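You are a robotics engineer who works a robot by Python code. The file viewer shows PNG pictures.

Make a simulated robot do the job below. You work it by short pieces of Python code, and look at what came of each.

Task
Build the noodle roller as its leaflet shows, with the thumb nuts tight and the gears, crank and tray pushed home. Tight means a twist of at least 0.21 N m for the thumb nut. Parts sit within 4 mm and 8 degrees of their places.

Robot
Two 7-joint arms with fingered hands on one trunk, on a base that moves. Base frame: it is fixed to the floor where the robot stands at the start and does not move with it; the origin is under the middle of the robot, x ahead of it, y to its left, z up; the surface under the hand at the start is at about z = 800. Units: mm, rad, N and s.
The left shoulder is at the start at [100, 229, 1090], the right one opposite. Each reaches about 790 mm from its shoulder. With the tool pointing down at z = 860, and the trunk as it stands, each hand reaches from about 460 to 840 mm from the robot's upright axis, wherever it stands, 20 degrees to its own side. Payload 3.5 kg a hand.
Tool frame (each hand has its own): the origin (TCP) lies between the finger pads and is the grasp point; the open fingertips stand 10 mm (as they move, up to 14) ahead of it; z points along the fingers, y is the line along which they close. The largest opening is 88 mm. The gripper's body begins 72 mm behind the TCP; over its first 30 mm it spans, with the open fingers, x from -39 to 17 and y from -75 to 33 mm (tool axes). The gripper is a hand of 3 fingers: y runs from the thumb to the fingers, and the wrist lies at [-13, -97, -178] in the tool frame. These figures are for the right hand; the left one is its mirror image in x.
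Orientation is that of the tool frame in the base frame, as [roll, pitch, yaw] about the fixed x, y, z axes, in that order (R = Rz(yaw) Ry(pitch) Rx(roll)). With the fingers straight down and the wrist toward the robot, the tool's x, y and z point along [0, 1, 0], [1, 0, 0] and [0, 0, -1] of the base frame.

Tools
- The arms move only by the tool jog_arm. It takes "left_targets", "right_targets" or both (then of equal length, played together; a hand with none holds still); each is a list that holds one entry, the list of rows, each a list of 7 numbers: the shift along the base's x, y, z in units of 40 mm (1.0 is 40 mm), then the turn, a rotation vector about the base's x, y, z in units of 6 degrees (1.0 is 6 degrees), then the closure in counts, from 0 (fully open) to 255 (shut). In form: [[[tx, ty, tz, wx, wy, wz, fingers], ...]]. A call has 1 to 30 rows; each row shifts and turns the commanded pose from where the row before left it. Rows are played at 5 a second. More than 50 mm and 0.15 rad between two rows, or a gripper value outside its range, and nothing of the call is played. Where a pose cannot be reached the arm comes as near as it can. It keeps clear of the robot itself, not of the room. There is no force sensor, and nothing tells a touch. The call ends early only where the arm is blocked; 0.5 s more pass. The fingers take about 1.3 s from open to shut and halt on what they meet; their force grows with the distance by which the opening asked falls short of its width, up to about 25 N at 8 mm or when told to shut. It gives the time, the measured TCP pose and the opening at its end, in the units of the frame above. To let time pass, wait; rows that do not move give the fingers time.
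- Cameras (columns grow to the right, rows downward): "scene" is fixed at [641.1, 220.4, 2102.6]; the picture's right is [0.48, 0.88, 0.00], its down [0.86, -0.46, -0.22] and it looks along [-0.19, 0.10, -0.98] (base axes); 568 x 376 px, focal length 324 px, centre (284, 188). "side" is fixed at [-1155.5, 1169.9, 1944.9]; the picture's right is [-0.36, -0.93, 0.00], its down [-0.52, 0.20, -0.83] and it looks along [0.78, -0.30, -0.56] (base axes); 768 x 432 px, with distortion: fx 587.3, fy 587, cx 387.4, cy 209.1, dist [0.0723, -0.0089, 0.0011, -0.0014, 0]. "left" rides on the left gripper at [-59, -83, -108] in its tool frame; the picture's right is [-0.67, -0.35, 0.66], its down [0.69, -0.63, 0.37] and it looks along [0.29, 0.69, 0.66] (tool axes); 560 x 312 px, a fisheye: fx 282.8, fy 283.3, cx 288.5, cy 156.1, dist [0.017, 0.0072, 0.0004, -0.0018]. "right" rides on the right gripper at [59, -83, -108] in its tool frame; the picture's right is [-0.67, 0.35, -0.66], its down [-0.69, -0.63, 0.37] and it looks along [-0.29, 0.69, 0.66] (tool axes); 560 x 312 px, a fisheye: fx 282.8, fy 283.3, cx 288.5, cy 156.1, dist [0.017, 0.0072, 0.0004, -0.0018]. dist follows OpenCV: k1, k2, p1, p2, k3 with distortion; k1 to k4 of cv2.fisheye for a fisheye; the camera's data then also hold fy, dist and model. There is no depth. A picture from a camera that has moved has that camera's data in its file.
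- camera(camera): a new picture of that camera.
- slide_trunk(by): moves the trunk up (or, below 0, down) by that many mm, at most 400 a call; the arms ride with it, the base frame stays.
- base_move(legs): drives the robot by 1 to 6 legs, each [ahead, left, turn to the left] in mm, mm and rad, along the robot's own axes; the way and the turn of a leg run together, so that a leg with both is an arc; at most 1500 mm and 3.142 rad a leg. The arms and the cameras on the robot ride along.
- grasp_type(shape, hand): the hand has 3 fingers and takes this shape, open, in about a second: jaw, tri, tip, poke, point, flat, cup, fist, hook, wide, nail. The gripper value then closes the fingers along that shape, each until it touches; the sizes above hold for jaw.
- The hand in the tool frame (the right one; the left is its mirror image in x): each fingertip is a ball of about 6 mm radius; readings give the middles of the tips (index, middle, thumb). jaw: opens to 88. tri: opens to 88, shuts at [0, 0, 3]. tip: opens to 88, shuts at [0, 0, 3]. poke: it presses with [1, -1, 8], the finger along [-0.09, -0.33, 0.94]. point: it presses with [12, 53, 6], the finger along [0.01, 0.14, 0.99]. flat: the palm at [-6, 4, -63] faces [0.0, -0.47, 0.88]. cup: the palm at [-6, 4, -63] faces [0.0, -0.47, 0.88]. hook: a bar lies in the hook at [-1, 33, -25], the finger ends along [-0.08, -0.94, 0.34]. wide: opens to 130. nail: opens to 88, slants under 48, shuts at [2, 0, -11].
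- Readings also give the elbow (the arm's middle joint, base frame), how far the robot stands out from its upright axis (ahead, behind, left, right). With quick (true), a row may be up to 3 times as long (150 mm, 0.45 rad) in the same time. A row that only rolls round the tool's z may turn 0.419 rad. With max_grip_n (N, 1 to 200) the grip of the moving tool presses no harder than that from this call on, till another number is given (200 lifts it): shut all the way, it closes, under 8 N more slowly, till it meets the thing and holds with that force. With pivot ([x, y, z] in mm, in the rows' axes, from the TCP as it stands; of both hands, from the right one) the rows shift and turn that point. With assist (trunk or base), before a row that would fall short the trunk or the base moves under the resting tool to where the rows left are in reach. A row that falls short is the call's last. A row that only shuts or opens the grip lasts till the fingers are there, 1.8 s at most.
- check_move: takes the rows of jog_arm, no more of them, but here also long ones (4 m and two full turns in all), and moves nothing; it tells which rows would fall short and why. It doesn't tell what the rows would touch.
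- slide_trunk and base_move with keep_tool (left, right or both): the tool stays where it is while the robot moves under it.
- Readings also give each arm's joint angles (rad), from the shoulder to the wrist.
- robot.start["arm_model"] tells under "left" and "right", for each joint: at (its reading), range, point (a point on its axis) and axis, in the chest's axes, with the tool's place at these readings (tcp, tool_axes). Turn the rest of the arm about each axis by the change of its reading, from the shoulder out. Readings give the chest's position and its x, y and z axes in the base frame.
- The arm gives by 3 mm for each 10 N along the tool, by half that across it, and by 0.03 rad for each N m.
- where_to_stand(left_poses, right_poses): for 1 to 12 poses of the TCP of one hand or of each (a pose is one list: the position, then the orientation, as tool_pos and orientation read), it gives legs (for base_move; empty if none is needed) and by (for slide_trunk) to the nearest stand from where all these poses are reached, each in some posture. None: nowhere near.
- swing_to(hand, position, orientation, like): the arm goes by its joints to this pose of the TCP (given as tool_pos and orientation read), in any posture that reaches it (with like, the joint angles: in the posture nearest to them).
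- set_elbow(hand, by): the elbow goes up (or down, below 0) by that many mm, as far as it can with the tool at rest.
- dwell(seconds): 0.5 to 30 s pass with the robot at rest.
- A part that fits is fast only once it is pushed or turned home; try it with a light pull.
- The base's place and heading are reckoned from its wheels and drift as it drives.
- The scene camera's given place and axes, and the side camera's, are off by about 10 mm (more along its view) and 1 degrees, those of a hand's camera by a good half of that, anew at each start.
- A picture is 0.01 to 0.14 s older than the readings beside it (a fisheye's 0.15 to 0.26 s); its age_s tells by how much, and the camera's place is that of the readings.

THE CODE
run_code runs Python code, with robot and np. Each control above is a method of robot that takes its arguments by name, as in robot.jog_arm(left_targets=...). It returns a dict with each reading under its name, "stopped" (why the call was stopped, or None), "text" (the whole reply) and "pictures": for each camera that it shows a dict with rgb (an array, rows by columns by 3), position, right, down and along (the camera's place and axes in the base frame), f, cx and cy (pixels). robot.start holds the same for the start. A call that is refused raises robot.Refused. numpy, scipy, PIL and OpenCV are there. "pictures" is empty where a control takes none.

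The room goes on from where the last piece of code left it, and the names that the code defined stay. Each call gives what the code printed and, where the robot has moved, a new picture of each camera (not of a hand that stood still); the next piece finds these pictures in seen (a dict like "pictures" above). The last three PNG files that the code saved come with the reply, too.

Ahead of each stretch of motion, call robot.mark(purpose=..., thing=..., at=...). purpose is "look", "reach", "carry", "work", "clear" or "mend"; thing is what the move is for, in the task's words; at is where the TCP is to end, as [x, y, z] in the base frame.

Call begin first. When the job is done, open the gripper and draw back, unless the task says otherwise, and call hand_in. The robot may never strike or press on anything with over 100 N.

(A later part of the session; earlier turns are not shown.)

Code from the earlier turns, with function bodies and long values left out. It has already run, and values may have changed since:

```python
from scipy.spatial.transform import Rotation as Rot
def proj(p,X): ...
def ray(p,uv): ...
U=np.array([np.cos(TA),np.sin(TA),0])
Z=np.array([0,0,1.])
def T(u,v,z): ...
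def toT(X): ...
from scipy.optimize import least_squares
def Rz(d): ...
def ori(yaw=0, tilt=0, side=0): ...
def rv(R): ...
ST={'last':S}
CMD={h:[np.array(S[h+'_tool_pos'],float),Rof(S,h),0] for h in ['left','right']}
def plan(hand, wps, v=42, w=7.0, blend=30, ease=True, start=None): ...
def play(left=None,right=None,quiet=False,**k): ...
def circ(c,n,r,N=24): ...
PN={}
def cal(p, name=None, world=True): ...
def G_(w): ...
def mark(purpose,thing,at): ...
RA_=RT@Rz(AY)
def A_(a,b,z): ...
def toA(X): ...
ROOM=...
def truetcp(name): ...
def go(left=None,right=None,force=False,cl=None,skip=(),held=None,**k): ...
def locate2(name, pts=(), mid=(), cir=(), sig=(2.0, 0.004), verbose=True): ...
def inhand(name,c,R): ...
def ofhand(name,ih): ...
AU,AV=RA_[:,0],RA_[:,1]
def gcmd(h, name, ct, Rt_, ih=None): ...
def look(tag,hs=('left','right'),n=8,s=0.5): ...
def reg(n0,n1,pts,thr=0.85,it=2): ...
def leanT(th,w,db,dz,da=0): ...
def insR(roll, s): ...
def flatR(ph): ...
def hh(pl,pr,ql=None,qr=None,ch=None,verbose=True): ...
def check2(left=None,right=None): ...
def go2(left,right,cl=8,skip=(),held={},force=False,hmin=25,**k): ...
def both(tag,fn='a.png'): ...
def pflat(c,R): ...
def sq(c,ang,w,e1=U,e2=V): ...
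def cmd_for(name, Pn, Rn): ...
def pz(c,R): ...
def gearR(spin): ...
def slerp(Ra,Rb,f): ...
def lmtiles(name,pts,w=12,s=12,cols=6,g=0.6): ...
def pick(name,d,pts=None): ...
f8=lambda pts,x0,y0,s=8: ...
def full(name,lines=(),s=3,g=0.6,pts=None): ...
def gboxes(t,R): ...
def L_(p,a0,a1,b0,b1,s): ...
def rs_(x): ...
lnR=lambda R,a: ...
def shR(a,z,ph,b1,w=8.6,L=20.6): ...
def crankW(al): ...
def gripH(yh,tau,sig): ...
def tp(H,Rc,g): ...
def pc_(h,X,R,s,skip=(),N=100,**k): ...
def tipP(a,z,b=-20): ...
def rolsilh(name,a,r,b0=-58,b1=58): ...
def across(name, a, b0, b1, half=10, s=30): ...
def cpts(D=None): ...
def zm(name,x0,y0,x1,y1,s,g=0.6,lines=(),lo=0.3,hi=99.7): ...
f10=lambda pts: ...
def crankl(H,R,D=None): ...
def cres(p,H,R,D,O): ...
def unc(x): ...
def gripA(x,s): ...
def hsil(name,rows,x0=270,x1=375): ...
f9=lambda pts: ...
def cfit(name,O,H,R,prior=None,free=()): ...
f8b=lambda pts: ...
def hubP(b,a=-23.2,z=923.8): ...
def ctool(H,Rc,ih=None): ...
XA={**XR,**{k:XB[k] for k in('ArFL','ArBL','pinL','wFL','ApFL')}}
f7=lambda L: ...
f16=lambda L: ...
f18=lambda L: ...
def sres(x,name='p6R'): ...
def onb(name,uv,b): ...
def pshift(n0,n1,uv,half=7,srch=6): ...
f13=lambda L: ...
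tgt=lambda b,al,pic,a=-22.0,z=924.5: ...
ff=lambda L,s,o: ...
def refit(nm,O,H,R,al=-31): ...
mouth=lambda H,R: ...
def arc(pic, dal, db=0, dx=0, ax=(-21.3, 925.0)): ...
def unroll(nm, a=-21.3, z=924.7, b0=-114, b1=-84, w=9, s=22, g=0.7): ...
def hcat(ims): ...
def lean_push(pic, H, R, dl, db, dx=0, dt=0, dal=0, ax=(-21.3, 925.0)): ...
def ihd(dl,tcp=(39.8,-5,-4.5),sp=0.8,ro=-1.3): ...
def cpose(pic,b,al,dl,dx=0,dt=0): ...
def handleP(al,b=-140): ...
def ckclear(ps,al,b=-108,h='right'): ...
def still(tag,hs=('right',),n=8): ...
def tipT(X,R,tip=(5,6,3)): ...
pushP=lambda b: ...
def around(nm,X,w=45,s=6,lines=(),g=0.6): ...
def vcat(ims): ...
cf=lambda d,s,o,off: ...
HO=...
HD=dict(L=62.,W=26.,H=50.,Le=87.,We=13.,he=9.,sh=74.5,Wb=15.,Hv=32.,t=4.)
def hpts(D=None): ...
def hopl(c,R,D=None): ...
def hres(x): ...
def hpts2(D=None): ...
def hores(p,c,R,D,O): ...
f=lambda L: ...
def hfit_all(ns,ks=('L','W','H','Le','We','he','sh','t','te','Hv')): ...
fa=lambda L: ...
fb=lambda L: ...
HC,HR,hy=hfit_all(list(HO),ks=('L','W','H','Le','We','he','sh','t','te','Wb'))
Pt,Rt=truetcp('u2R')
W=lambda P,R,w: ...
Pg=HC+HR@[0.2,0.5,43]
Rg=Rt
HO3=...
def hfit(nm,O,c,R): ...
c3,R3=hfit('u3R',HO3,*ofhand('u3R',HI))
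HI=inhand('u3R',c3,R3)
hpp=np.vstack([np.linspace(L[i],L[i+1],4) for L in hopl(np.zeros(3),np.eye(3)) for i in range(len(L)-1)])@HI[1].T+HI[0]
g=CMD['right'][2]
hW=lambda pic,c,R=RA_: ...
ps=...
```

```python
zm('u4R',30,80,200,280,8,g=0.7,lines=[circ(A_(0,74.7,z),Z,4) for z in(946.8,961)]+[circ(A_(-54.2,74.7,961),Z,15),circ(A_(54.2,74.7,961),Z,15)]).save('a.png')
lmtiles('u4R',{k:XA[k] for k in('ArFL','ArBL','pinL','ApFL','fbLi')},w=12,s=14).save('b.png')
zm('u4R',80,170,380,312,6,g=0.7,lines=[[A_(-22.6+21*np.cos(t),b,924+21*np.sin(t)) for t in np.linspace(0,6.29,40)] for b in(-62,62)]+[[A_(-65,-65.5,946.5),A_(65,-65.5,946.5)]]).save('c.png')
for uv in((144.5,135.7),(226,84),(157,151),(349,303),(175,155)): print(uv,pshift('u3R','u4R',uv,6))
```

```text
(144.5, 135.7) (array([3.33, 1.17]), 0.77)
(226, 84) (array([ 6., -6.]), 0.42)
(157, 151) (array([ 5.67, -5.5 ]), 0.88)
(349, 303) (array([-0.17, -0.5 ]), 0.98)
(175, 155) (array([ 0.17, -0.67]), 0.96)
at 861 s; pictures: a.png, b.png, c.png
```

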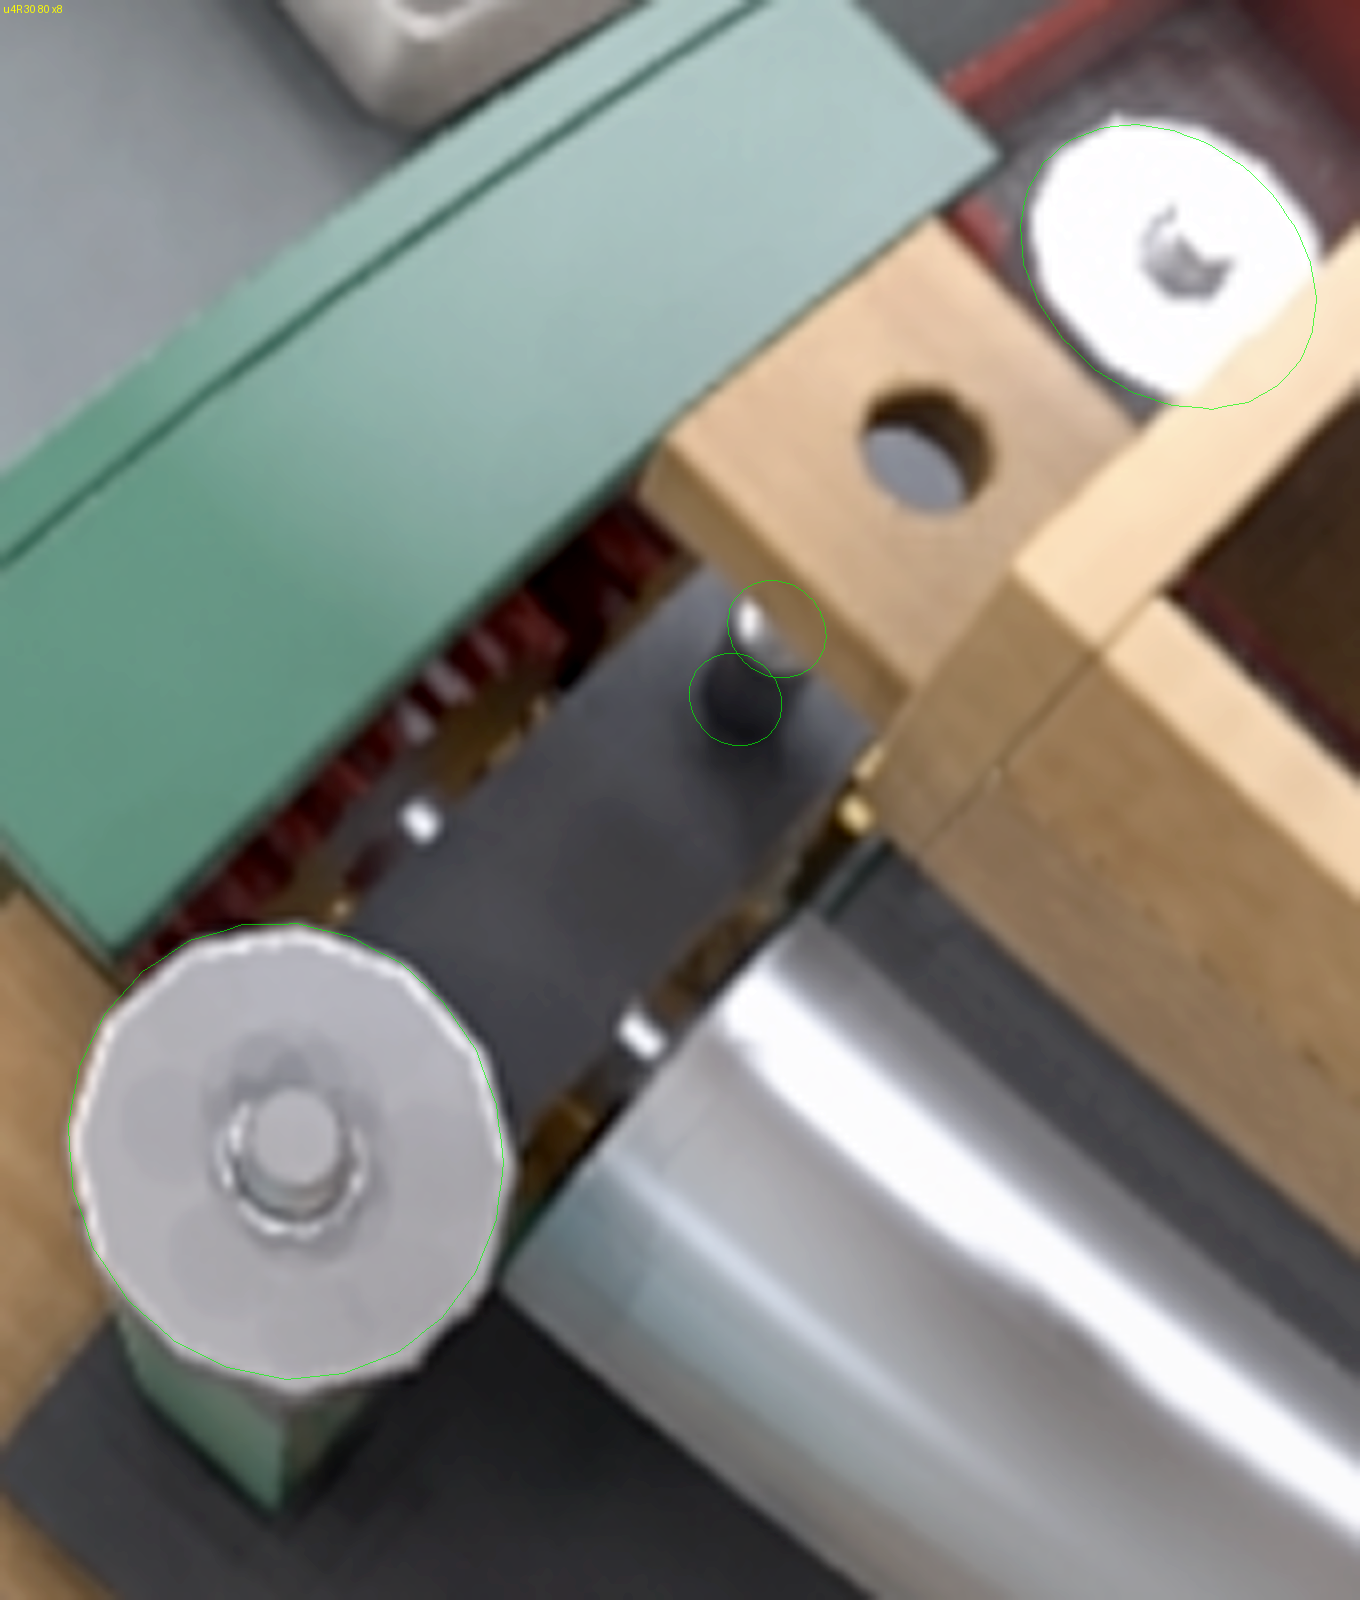

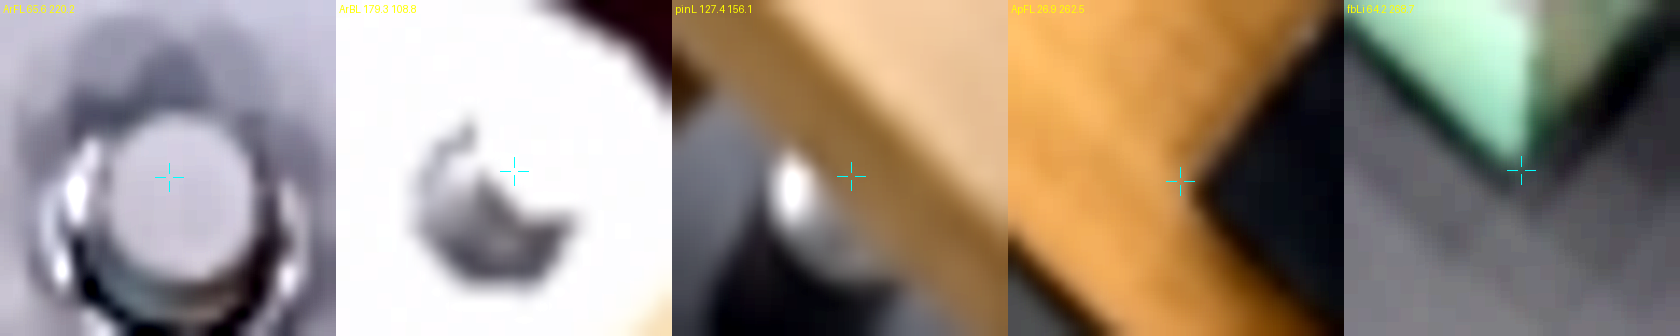

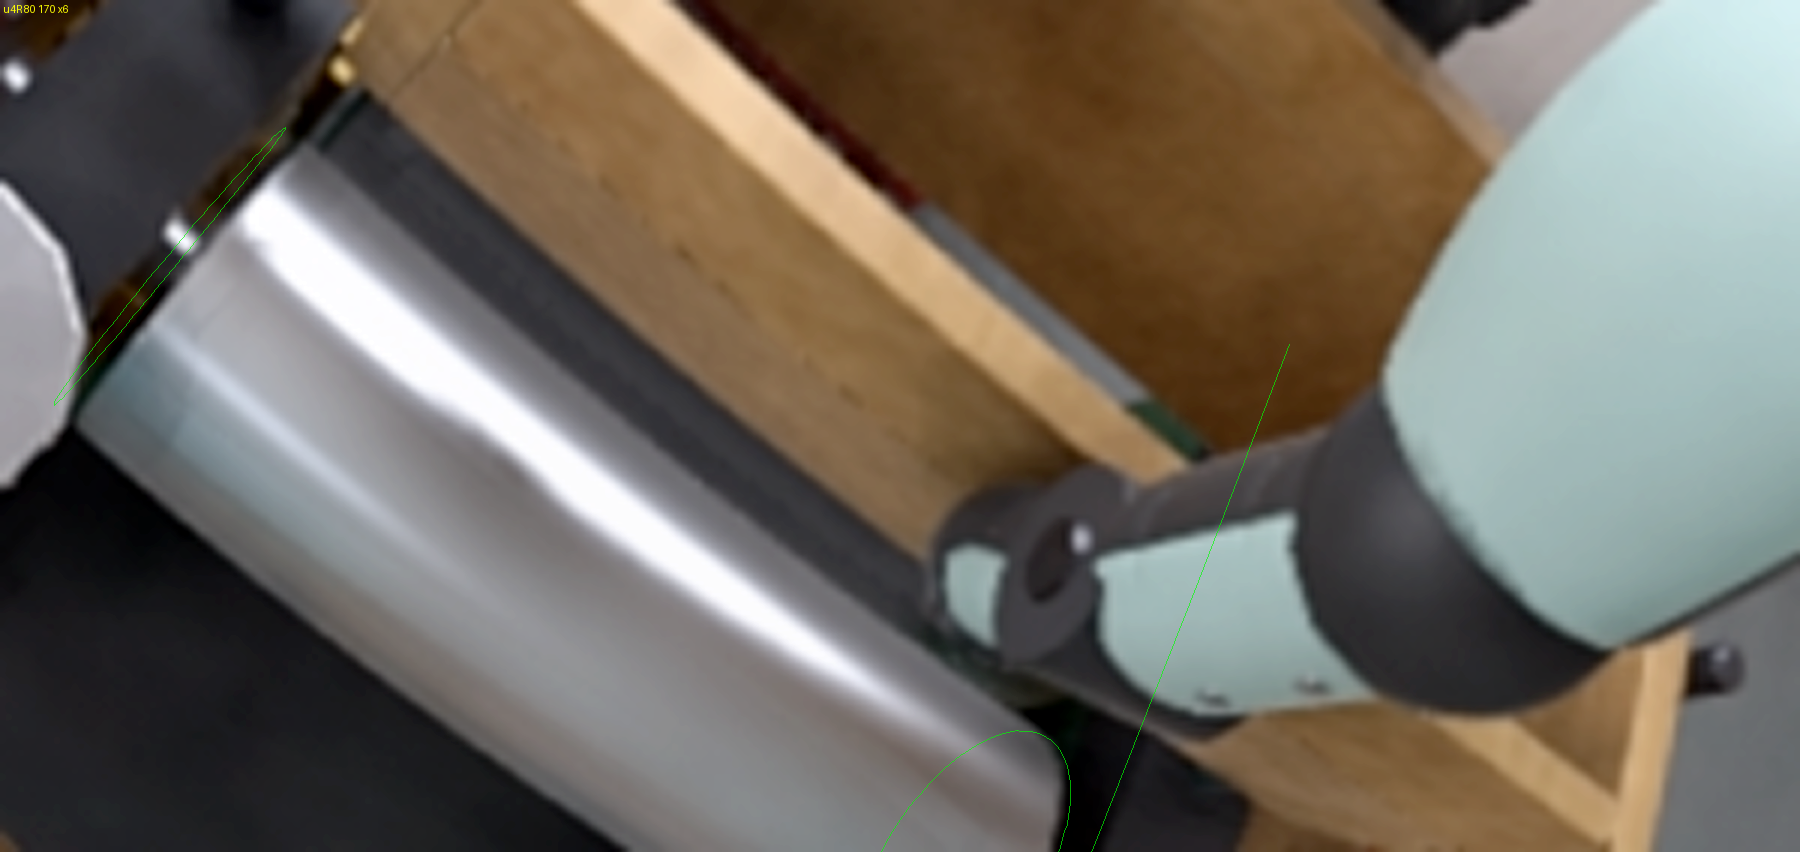

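```python
o=pick('u4R',dict(ArFL=(1.0,1.4),ApFL=(1.0,0.3),fbLi=(0.4,-0.3)),XA)
f6=lambda L:ff(L,6,[80,170]);f8=lambda L:ff(L,8,[30,80]);p=cal('u4R')
ex=[(A_(-54.2,74.7,961),proj(p,A_(-54.2,74.7,961))[0]+[0.7,0.7],1),(A_(54.2,74.7,961),proj(p,A_(54.2,74.7,961))[0]+[1.0,-0.7],1),(A_(0.3,74.8,946.8),proj(p,A_(0,74.7,946.8))[0]+[0.7,-0.4],1)]
locate2('u4R',pts=[(XA[k],o[k],1) for k in o]+ex,mid=[(f6((80,425)),f6((320,158)),A_(-22.3,55,924.2),AV),(f6((620,848)),f6((880,615)),A_(-22.1,-10,924.4),AV)],sig=(2.0,0.005))
zm('u4R',100,80,260,240,9,g=0.8).save('a.png');zm('u4R',210,150,370,312,9,g=0.55).save('b.png')
```

```text
locate u4R [ 0.9  0.7 -0.3] [ 0.14 -0.18 -0.13] [-0.5 -0.4 -0.6 -0.3  0.   0.4 -0.2  0.3  0.   1.1  0.2  0.6  0.3  1.1]
at 861 s; pictures: a.png, b.png
```

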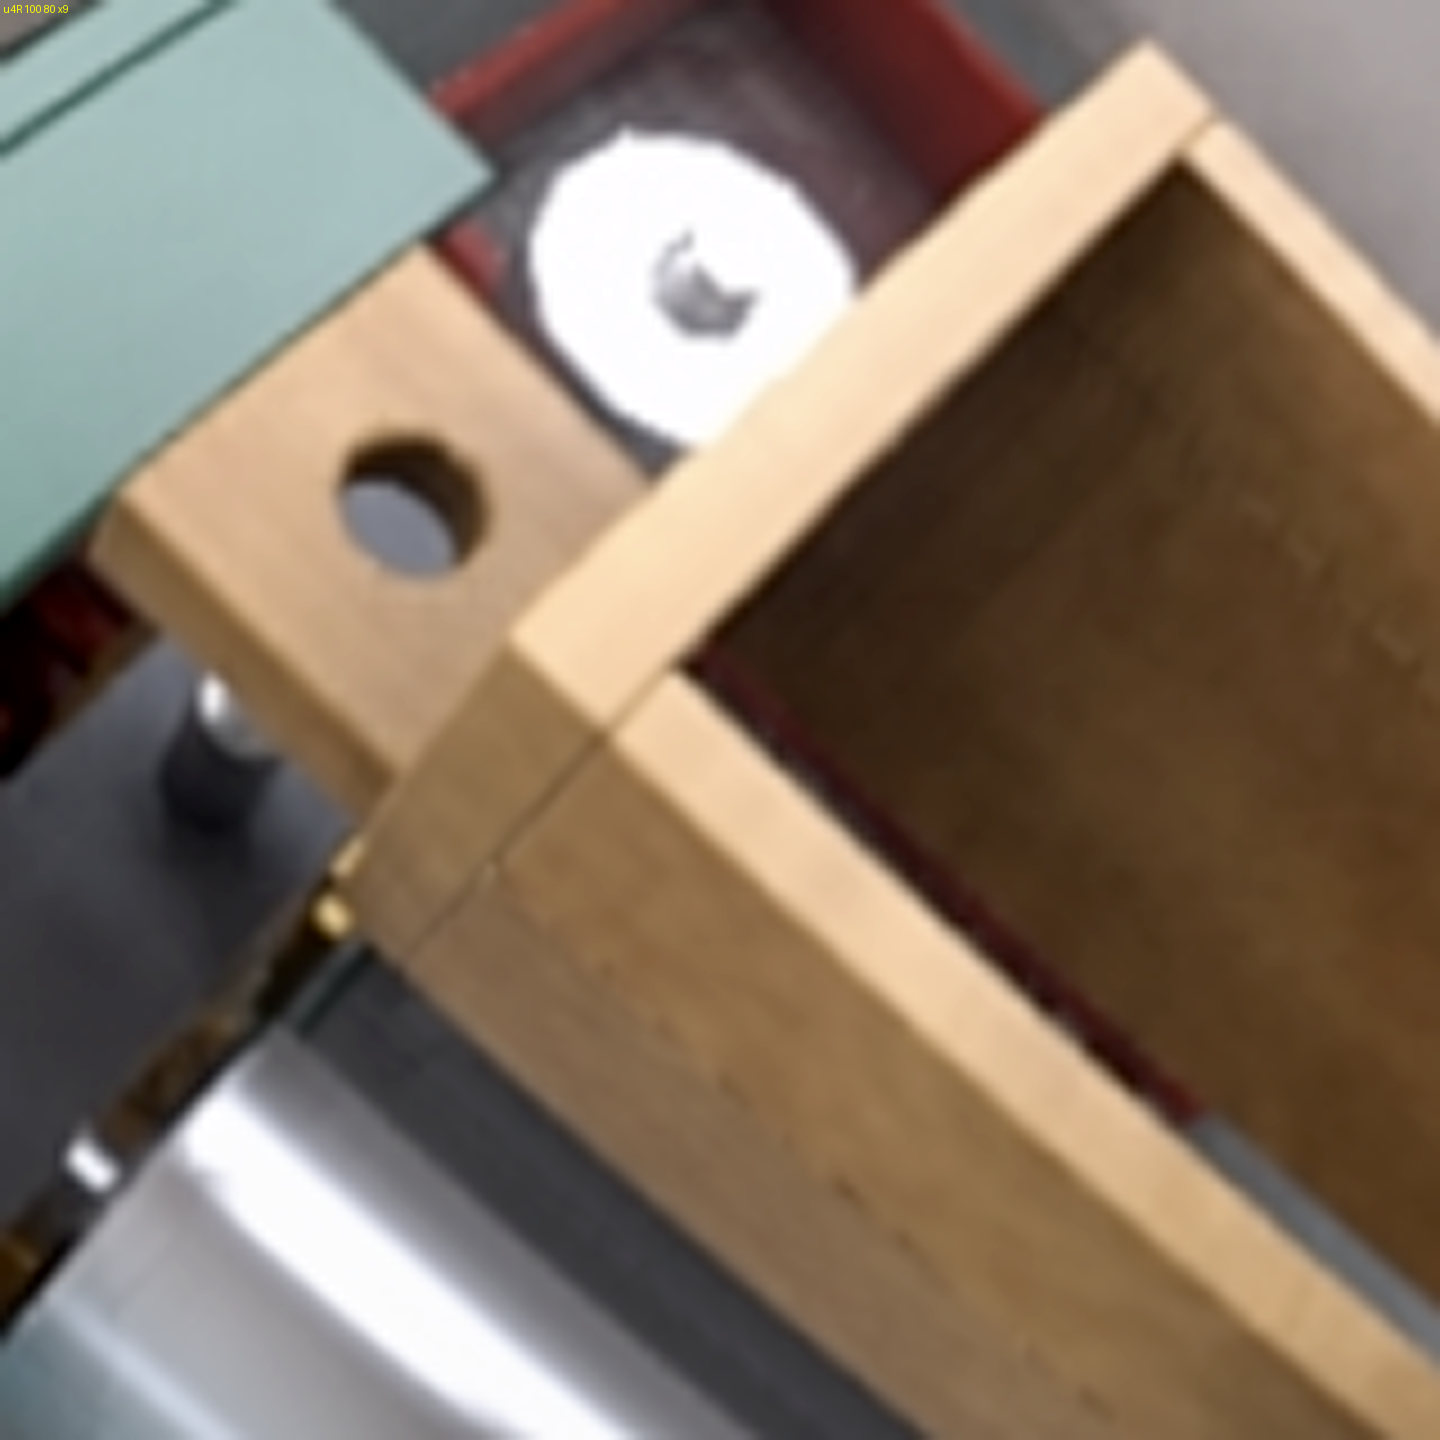

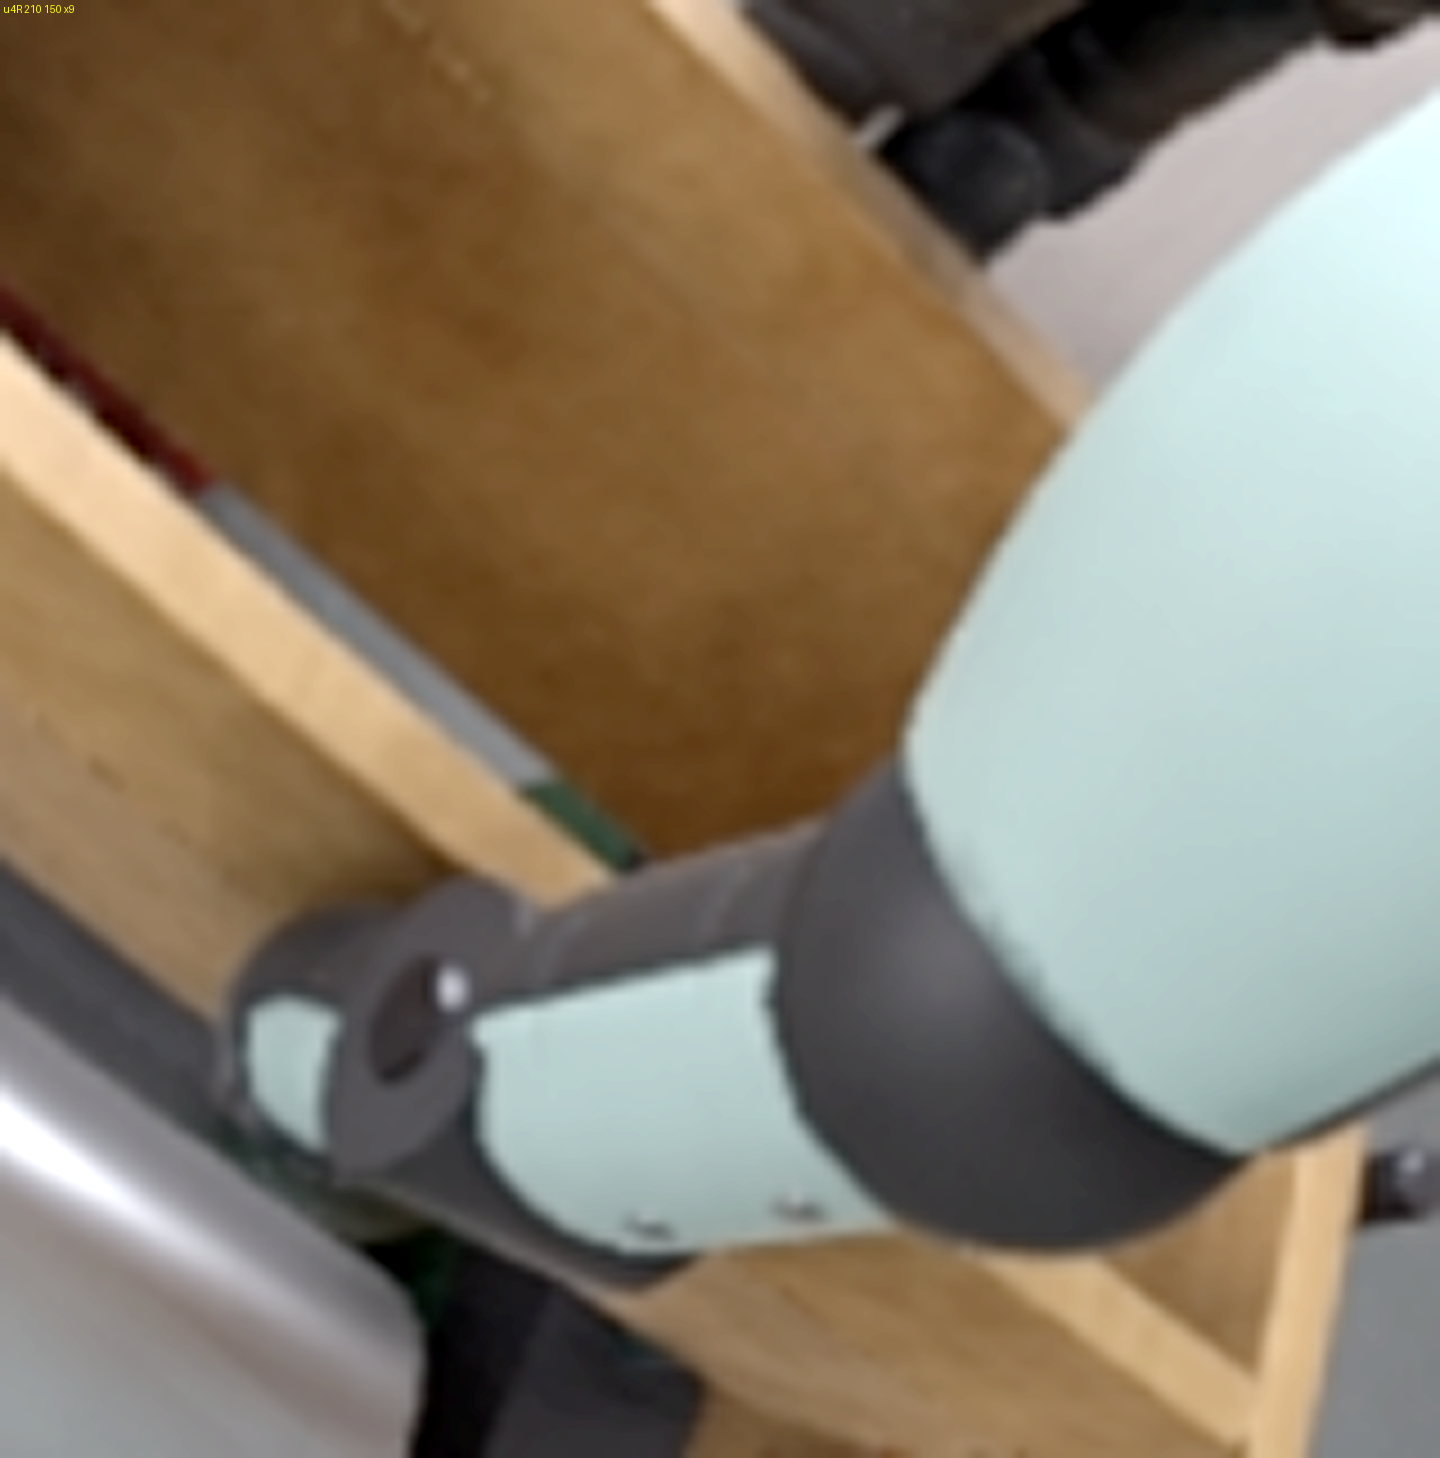

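```python
HO4={k:fa(v) for k,v in {'fL':(1148,36),'nL':(506,638),'ifL':(1182,154),'inL':(676,668),'eLf':(420,241),'eLn':(120,488),'zLn':(86,550),'hL':(412,506),'bLn':(335,890)}.items()}
HO4.update({'inR':fb((1256,1376)),'fL-fR':np.vstack([fa([(1290,184),(1420,320)]),fb([(745,12),(900,185),(1085,393)])]),'inL-inR':np.vstack([fa([(800,788),(1100,1065)]),fb([(0,330),(300,605),(600,862),(1150,1297)])]),'fR-nR':fb([(1362,1170),(1333,1300),(1305,1440)]),'nL-fL':fa([(620,518),(1000,163)])})
def hrep(c,R): print('c',toA(c).round(1),'rot',np.degrees(rv(RA_.T@R)).round(2),'holes',toA(c+R@[0,74.7,0]).round(1),toA(c+R@[0,-74.7,0]).round(1))
c4,R4=hfit('u4R',HO4,*ofhand('u4R',HI));hrep(c4,R4);HI=inhand('u4R',c4,R4)
RH=RA_@Rz(0.1);hT=lambda z:A_(0.55,0.35,z)
ps=[hW('u4R',hT(z),RH) for z in(977,971,966.5,964.5)]
go(right=ps,held=hpp);look('u5',('right',))
RPU=dict(nF=(XA['ArFL'],Z),nF2=(A_(-66,68,961),Z),nF3=(A_(-45,86,961),Z),nB=(A_(54.2,74.7,963),Z),ap=(XA['ApFL'],Z),fb=(XA['fbLi'],AU),g1=(onb('u4R',(44,199),93.4),Z),g2=(onb('u4R',(154.5,99.5),93.4),Z),g3=(onb('u4R',(128,71),124.6),Z),g4=(onb('u4R',(10,158),124.6),Z),ro=(A_(-37,59,939),Z))
def onz(name,uv,z):
    p=cal(name);d=ray(p,np.array([uv],float))[0];return p['position']+d*(z-p['position'][2])/d[2]
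for k,uv in(('g1',(44,199)),('g2',(154.5,99.5)),('g3',(128,71)),('g4',(10,158))): RPU[k]=(onz('u4R',uv,958),Z);print(k,toA(RPU[k][0]).round(1))
reg('u4R','u5R',RPU);c5,R5=ofhand('u5R',HI);hrep(c5,R5)
zm('u5R',100,80,260,240,9,g=0.8,lines=hopl(c5,R5)+[circ(A_(0.4,75,963),Z,3.2)]).save('a.png')
```

```text
hfit d [ 0.73 -0.4  -0.4  -0.4  -0.11 -0.26] rms 0.80 sd [0.23 0.11 0.16 0.15 0.18 0.13]
c [  3.6  -0.7 980.4] rot [-0.37 -0.01 -0.3 ] holes [  4.  74. 980.] [  3.2 -75.4 980.9]
right ok rows 4 min margin 0.53 j4 row 3 err 0.0 camgap 100 max dq 0.03 elbow zmin 1141 end elb [ 299. -156. 1141.] q [ 1.74  1.01 -1.13  1.98  1.64 -1.8   1.88]
  clear: [('pinL', (6, 'held', 3)), ('guardl', (7, 'held', 3)), ('pinR', (8, 'held', 3)), ('capR', (17, 'held', 3))]
t 862.5 stopped None base [-142.6, 193.5, 0.274] chest [-104.7, 203.7, 1084.8]
right T [ 467.   101.4 1006.6] err [-2.  -2.4  0.6] rot err [-0.33  0.1  -0.01] w 52.4 elb [ 257. -181. 1145.] q [ 1.75  1.02 -1.13  2.    1.67 -1.82  1.9 ]
right settled [ 495.   127.5 1008.2] err [-1.1 -2.8  2.2] [-0.37  0.02 -0.02]
g1 [-52.7  92.8 958. ]
g2 [ 50.2  93.5 958. ]
g3 [ 50.5 123.5 958. ]
g4 [-52.  123.1 958. ]
locate u5R [ 0.3 -0.1  0.4] [ 0.16 -0.31 -0.14] [-0.1 -0.1  0.2  0.2  0.6 -0.  -0.   0.2  0.   0.   0.   0.2 -0.1 -0.  -0.3 -0.3  0.1 -0.2 -0.4  0.2]
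['nF', 'nF2', 'nF3', 'nB', 'ap', 'fb', 'g1', 'g2', 'g4', 'ro']
c [  0.7   0.4 965.6] rot [-0.34  0.14  0.18] holes [  0.5  75.1 965.2] [  1.  -74.3 966.1]
at 863 s; pictures: scene, right, side, a.png
```

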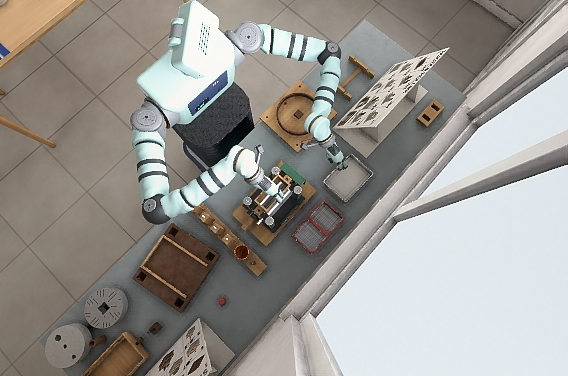

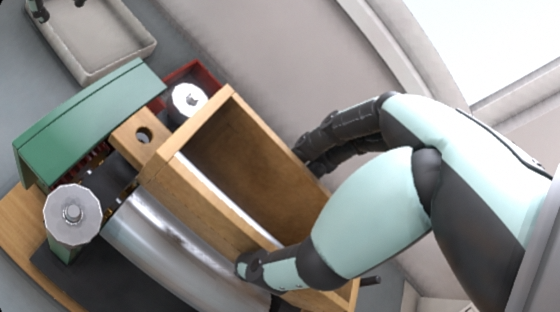

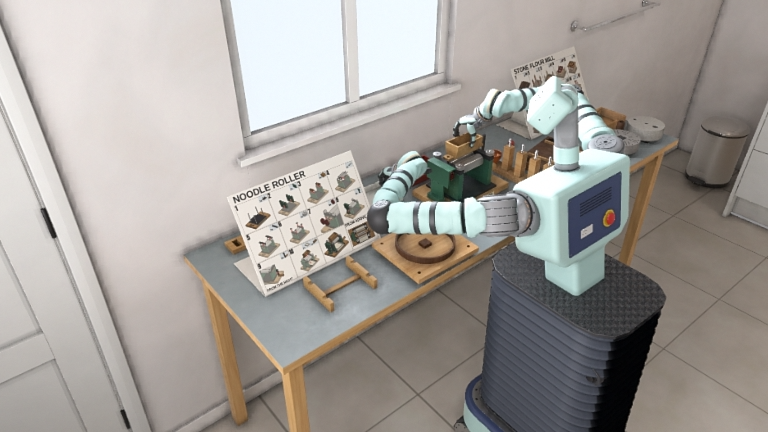

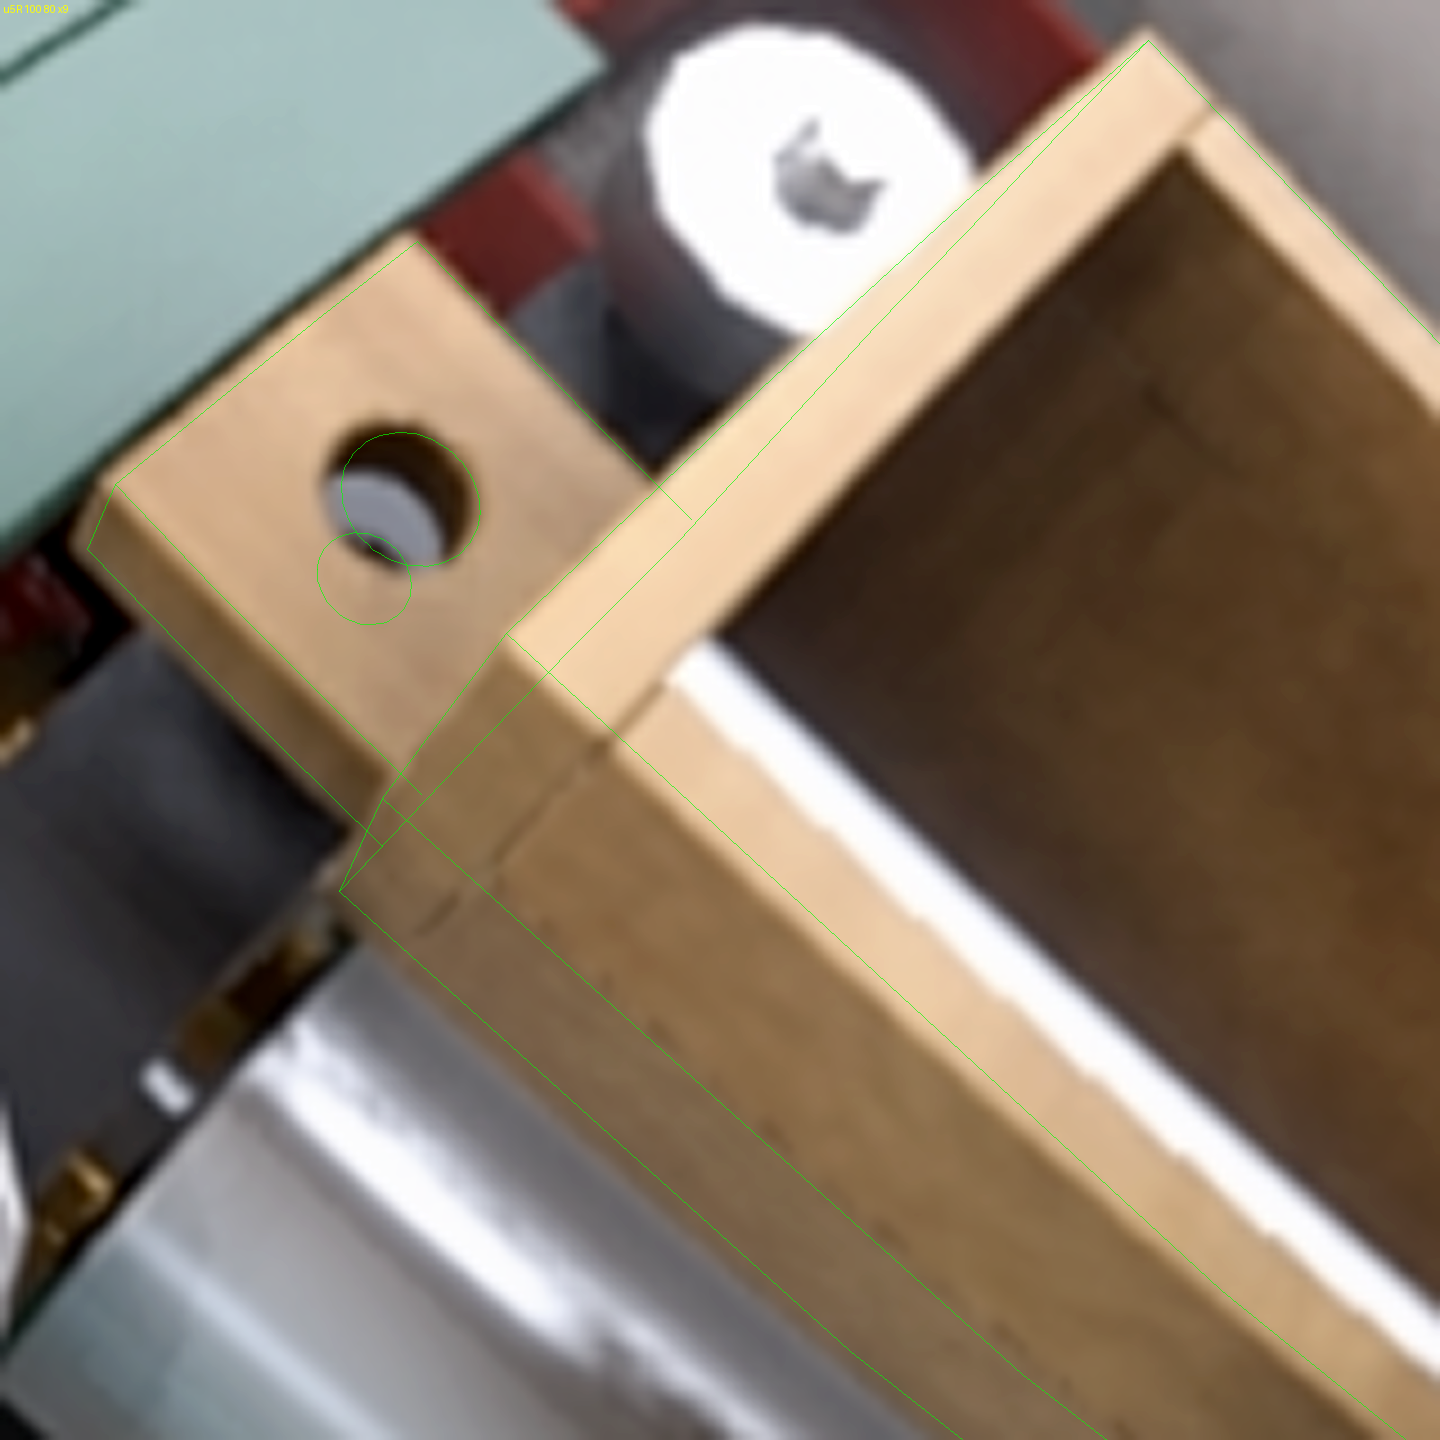

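```python
ps=[hW('u5R',hT(z)-AV*0.5,RH) for z in(964.5,963,961.5,959.5,957.5)]
play(right=ps);look('u6',('right',));reg('u5R','u6R',RPU);c6,R6_=ofhand('u6R',HI);hrep(c6,R6_)
zm('u6R',90,50,370,312,5,g=0.7,lines=hopl(c6,R6_)+[circ(A_(0.4,75,963),Z,3.2)]).save('a.png')
```

```text
t 864.5 stopped None base [-142.6, 193.5, 0.274] chest [-104.8, 204.2, 1084.8]
right T [ 466.   101.  1000.6] err [-2.7 -2.   2.7] rot err [-0.03  0.18  0.07] w 51.1 elb [ 257. -180. 1139.] q [ 1.73  1.03 -1.13  2.02  1.64 -1.8   1.9 ]
right settled [ 492.3  127.5 1000.7] err [-3.5 -2.   2.8] [0.01 0.22 0.14]
locate u6R [ 1.8 -0.8  0.2] [ 0.16 -0.22 -0.14] [-0.2 -0.   0.1  0.2  0.1 -0.   0.   0.  -0.   0.1 -0.   0.1  0.4 -0.3 -0.3  0.  -0.1 -0.1 -0.1  0. ]
['nF', 'nF2', 'nF3', 'nB', 'ap', 'fb', 'g1', 'g2', 'g4', 'ro']
c [ -0.3   0.2 958. ] rot [0.34 0.13 0.24] holes [ -0.6  74.9 958.5] [  0.  -74.5 957.6]
at 865 s; pictures: scene, right, side, a.png
```

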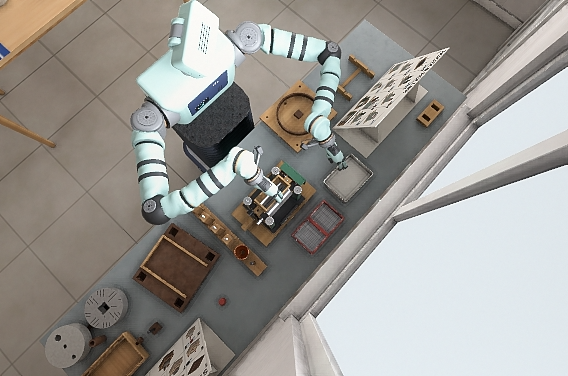

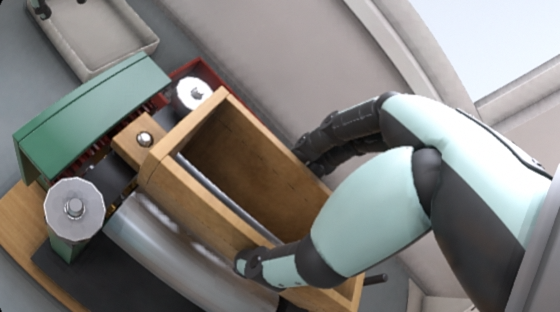

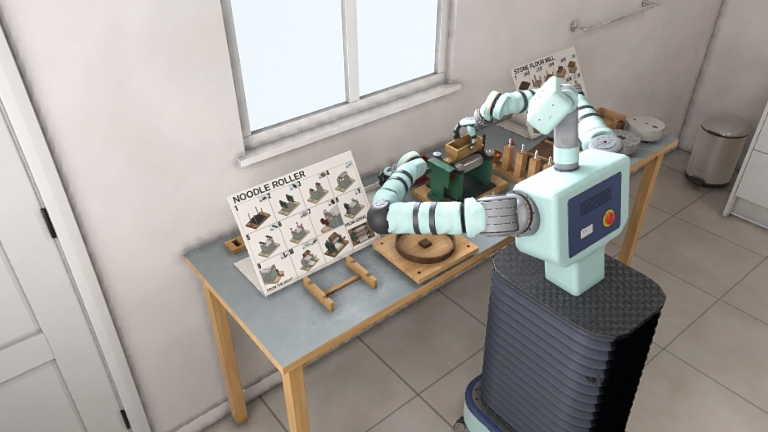

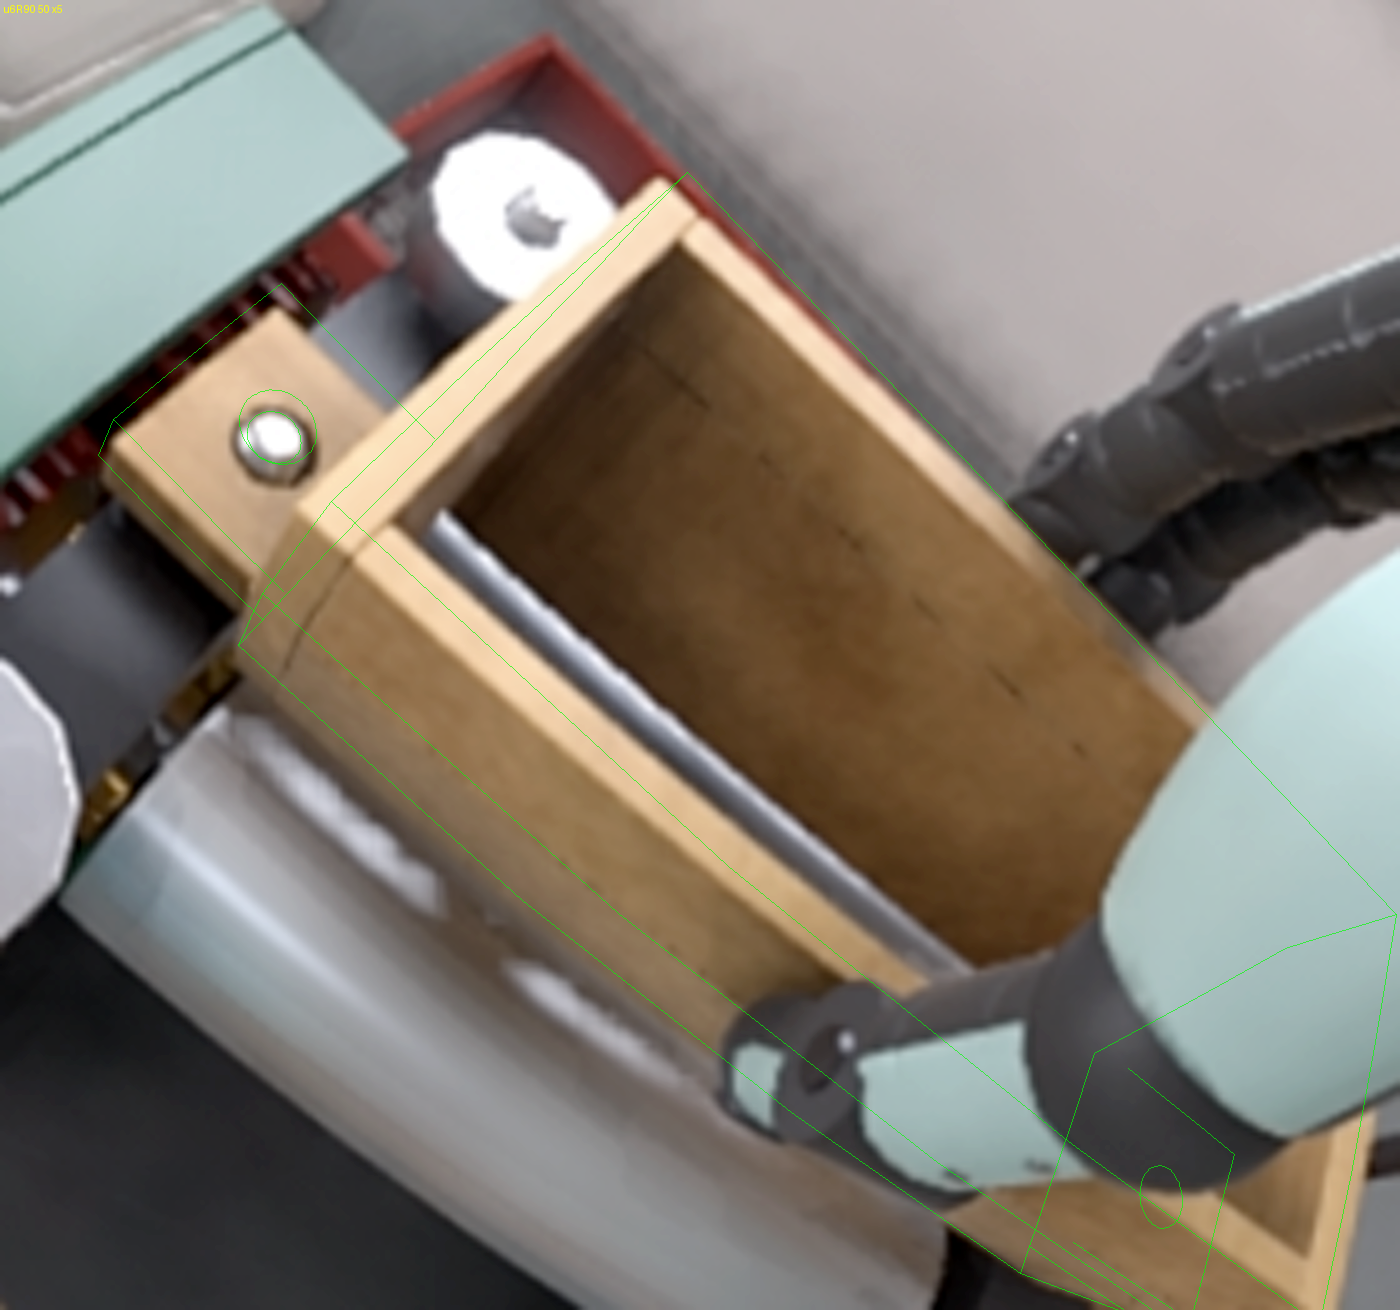

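```python
zm('u6R',100,80,260,240,9,g=0.8).save('a.png');zm('u6R',210,150,370,312,9,g=0.55).save('b.png')
```

```text
at 865 s; pictures: a.png, b.png
```

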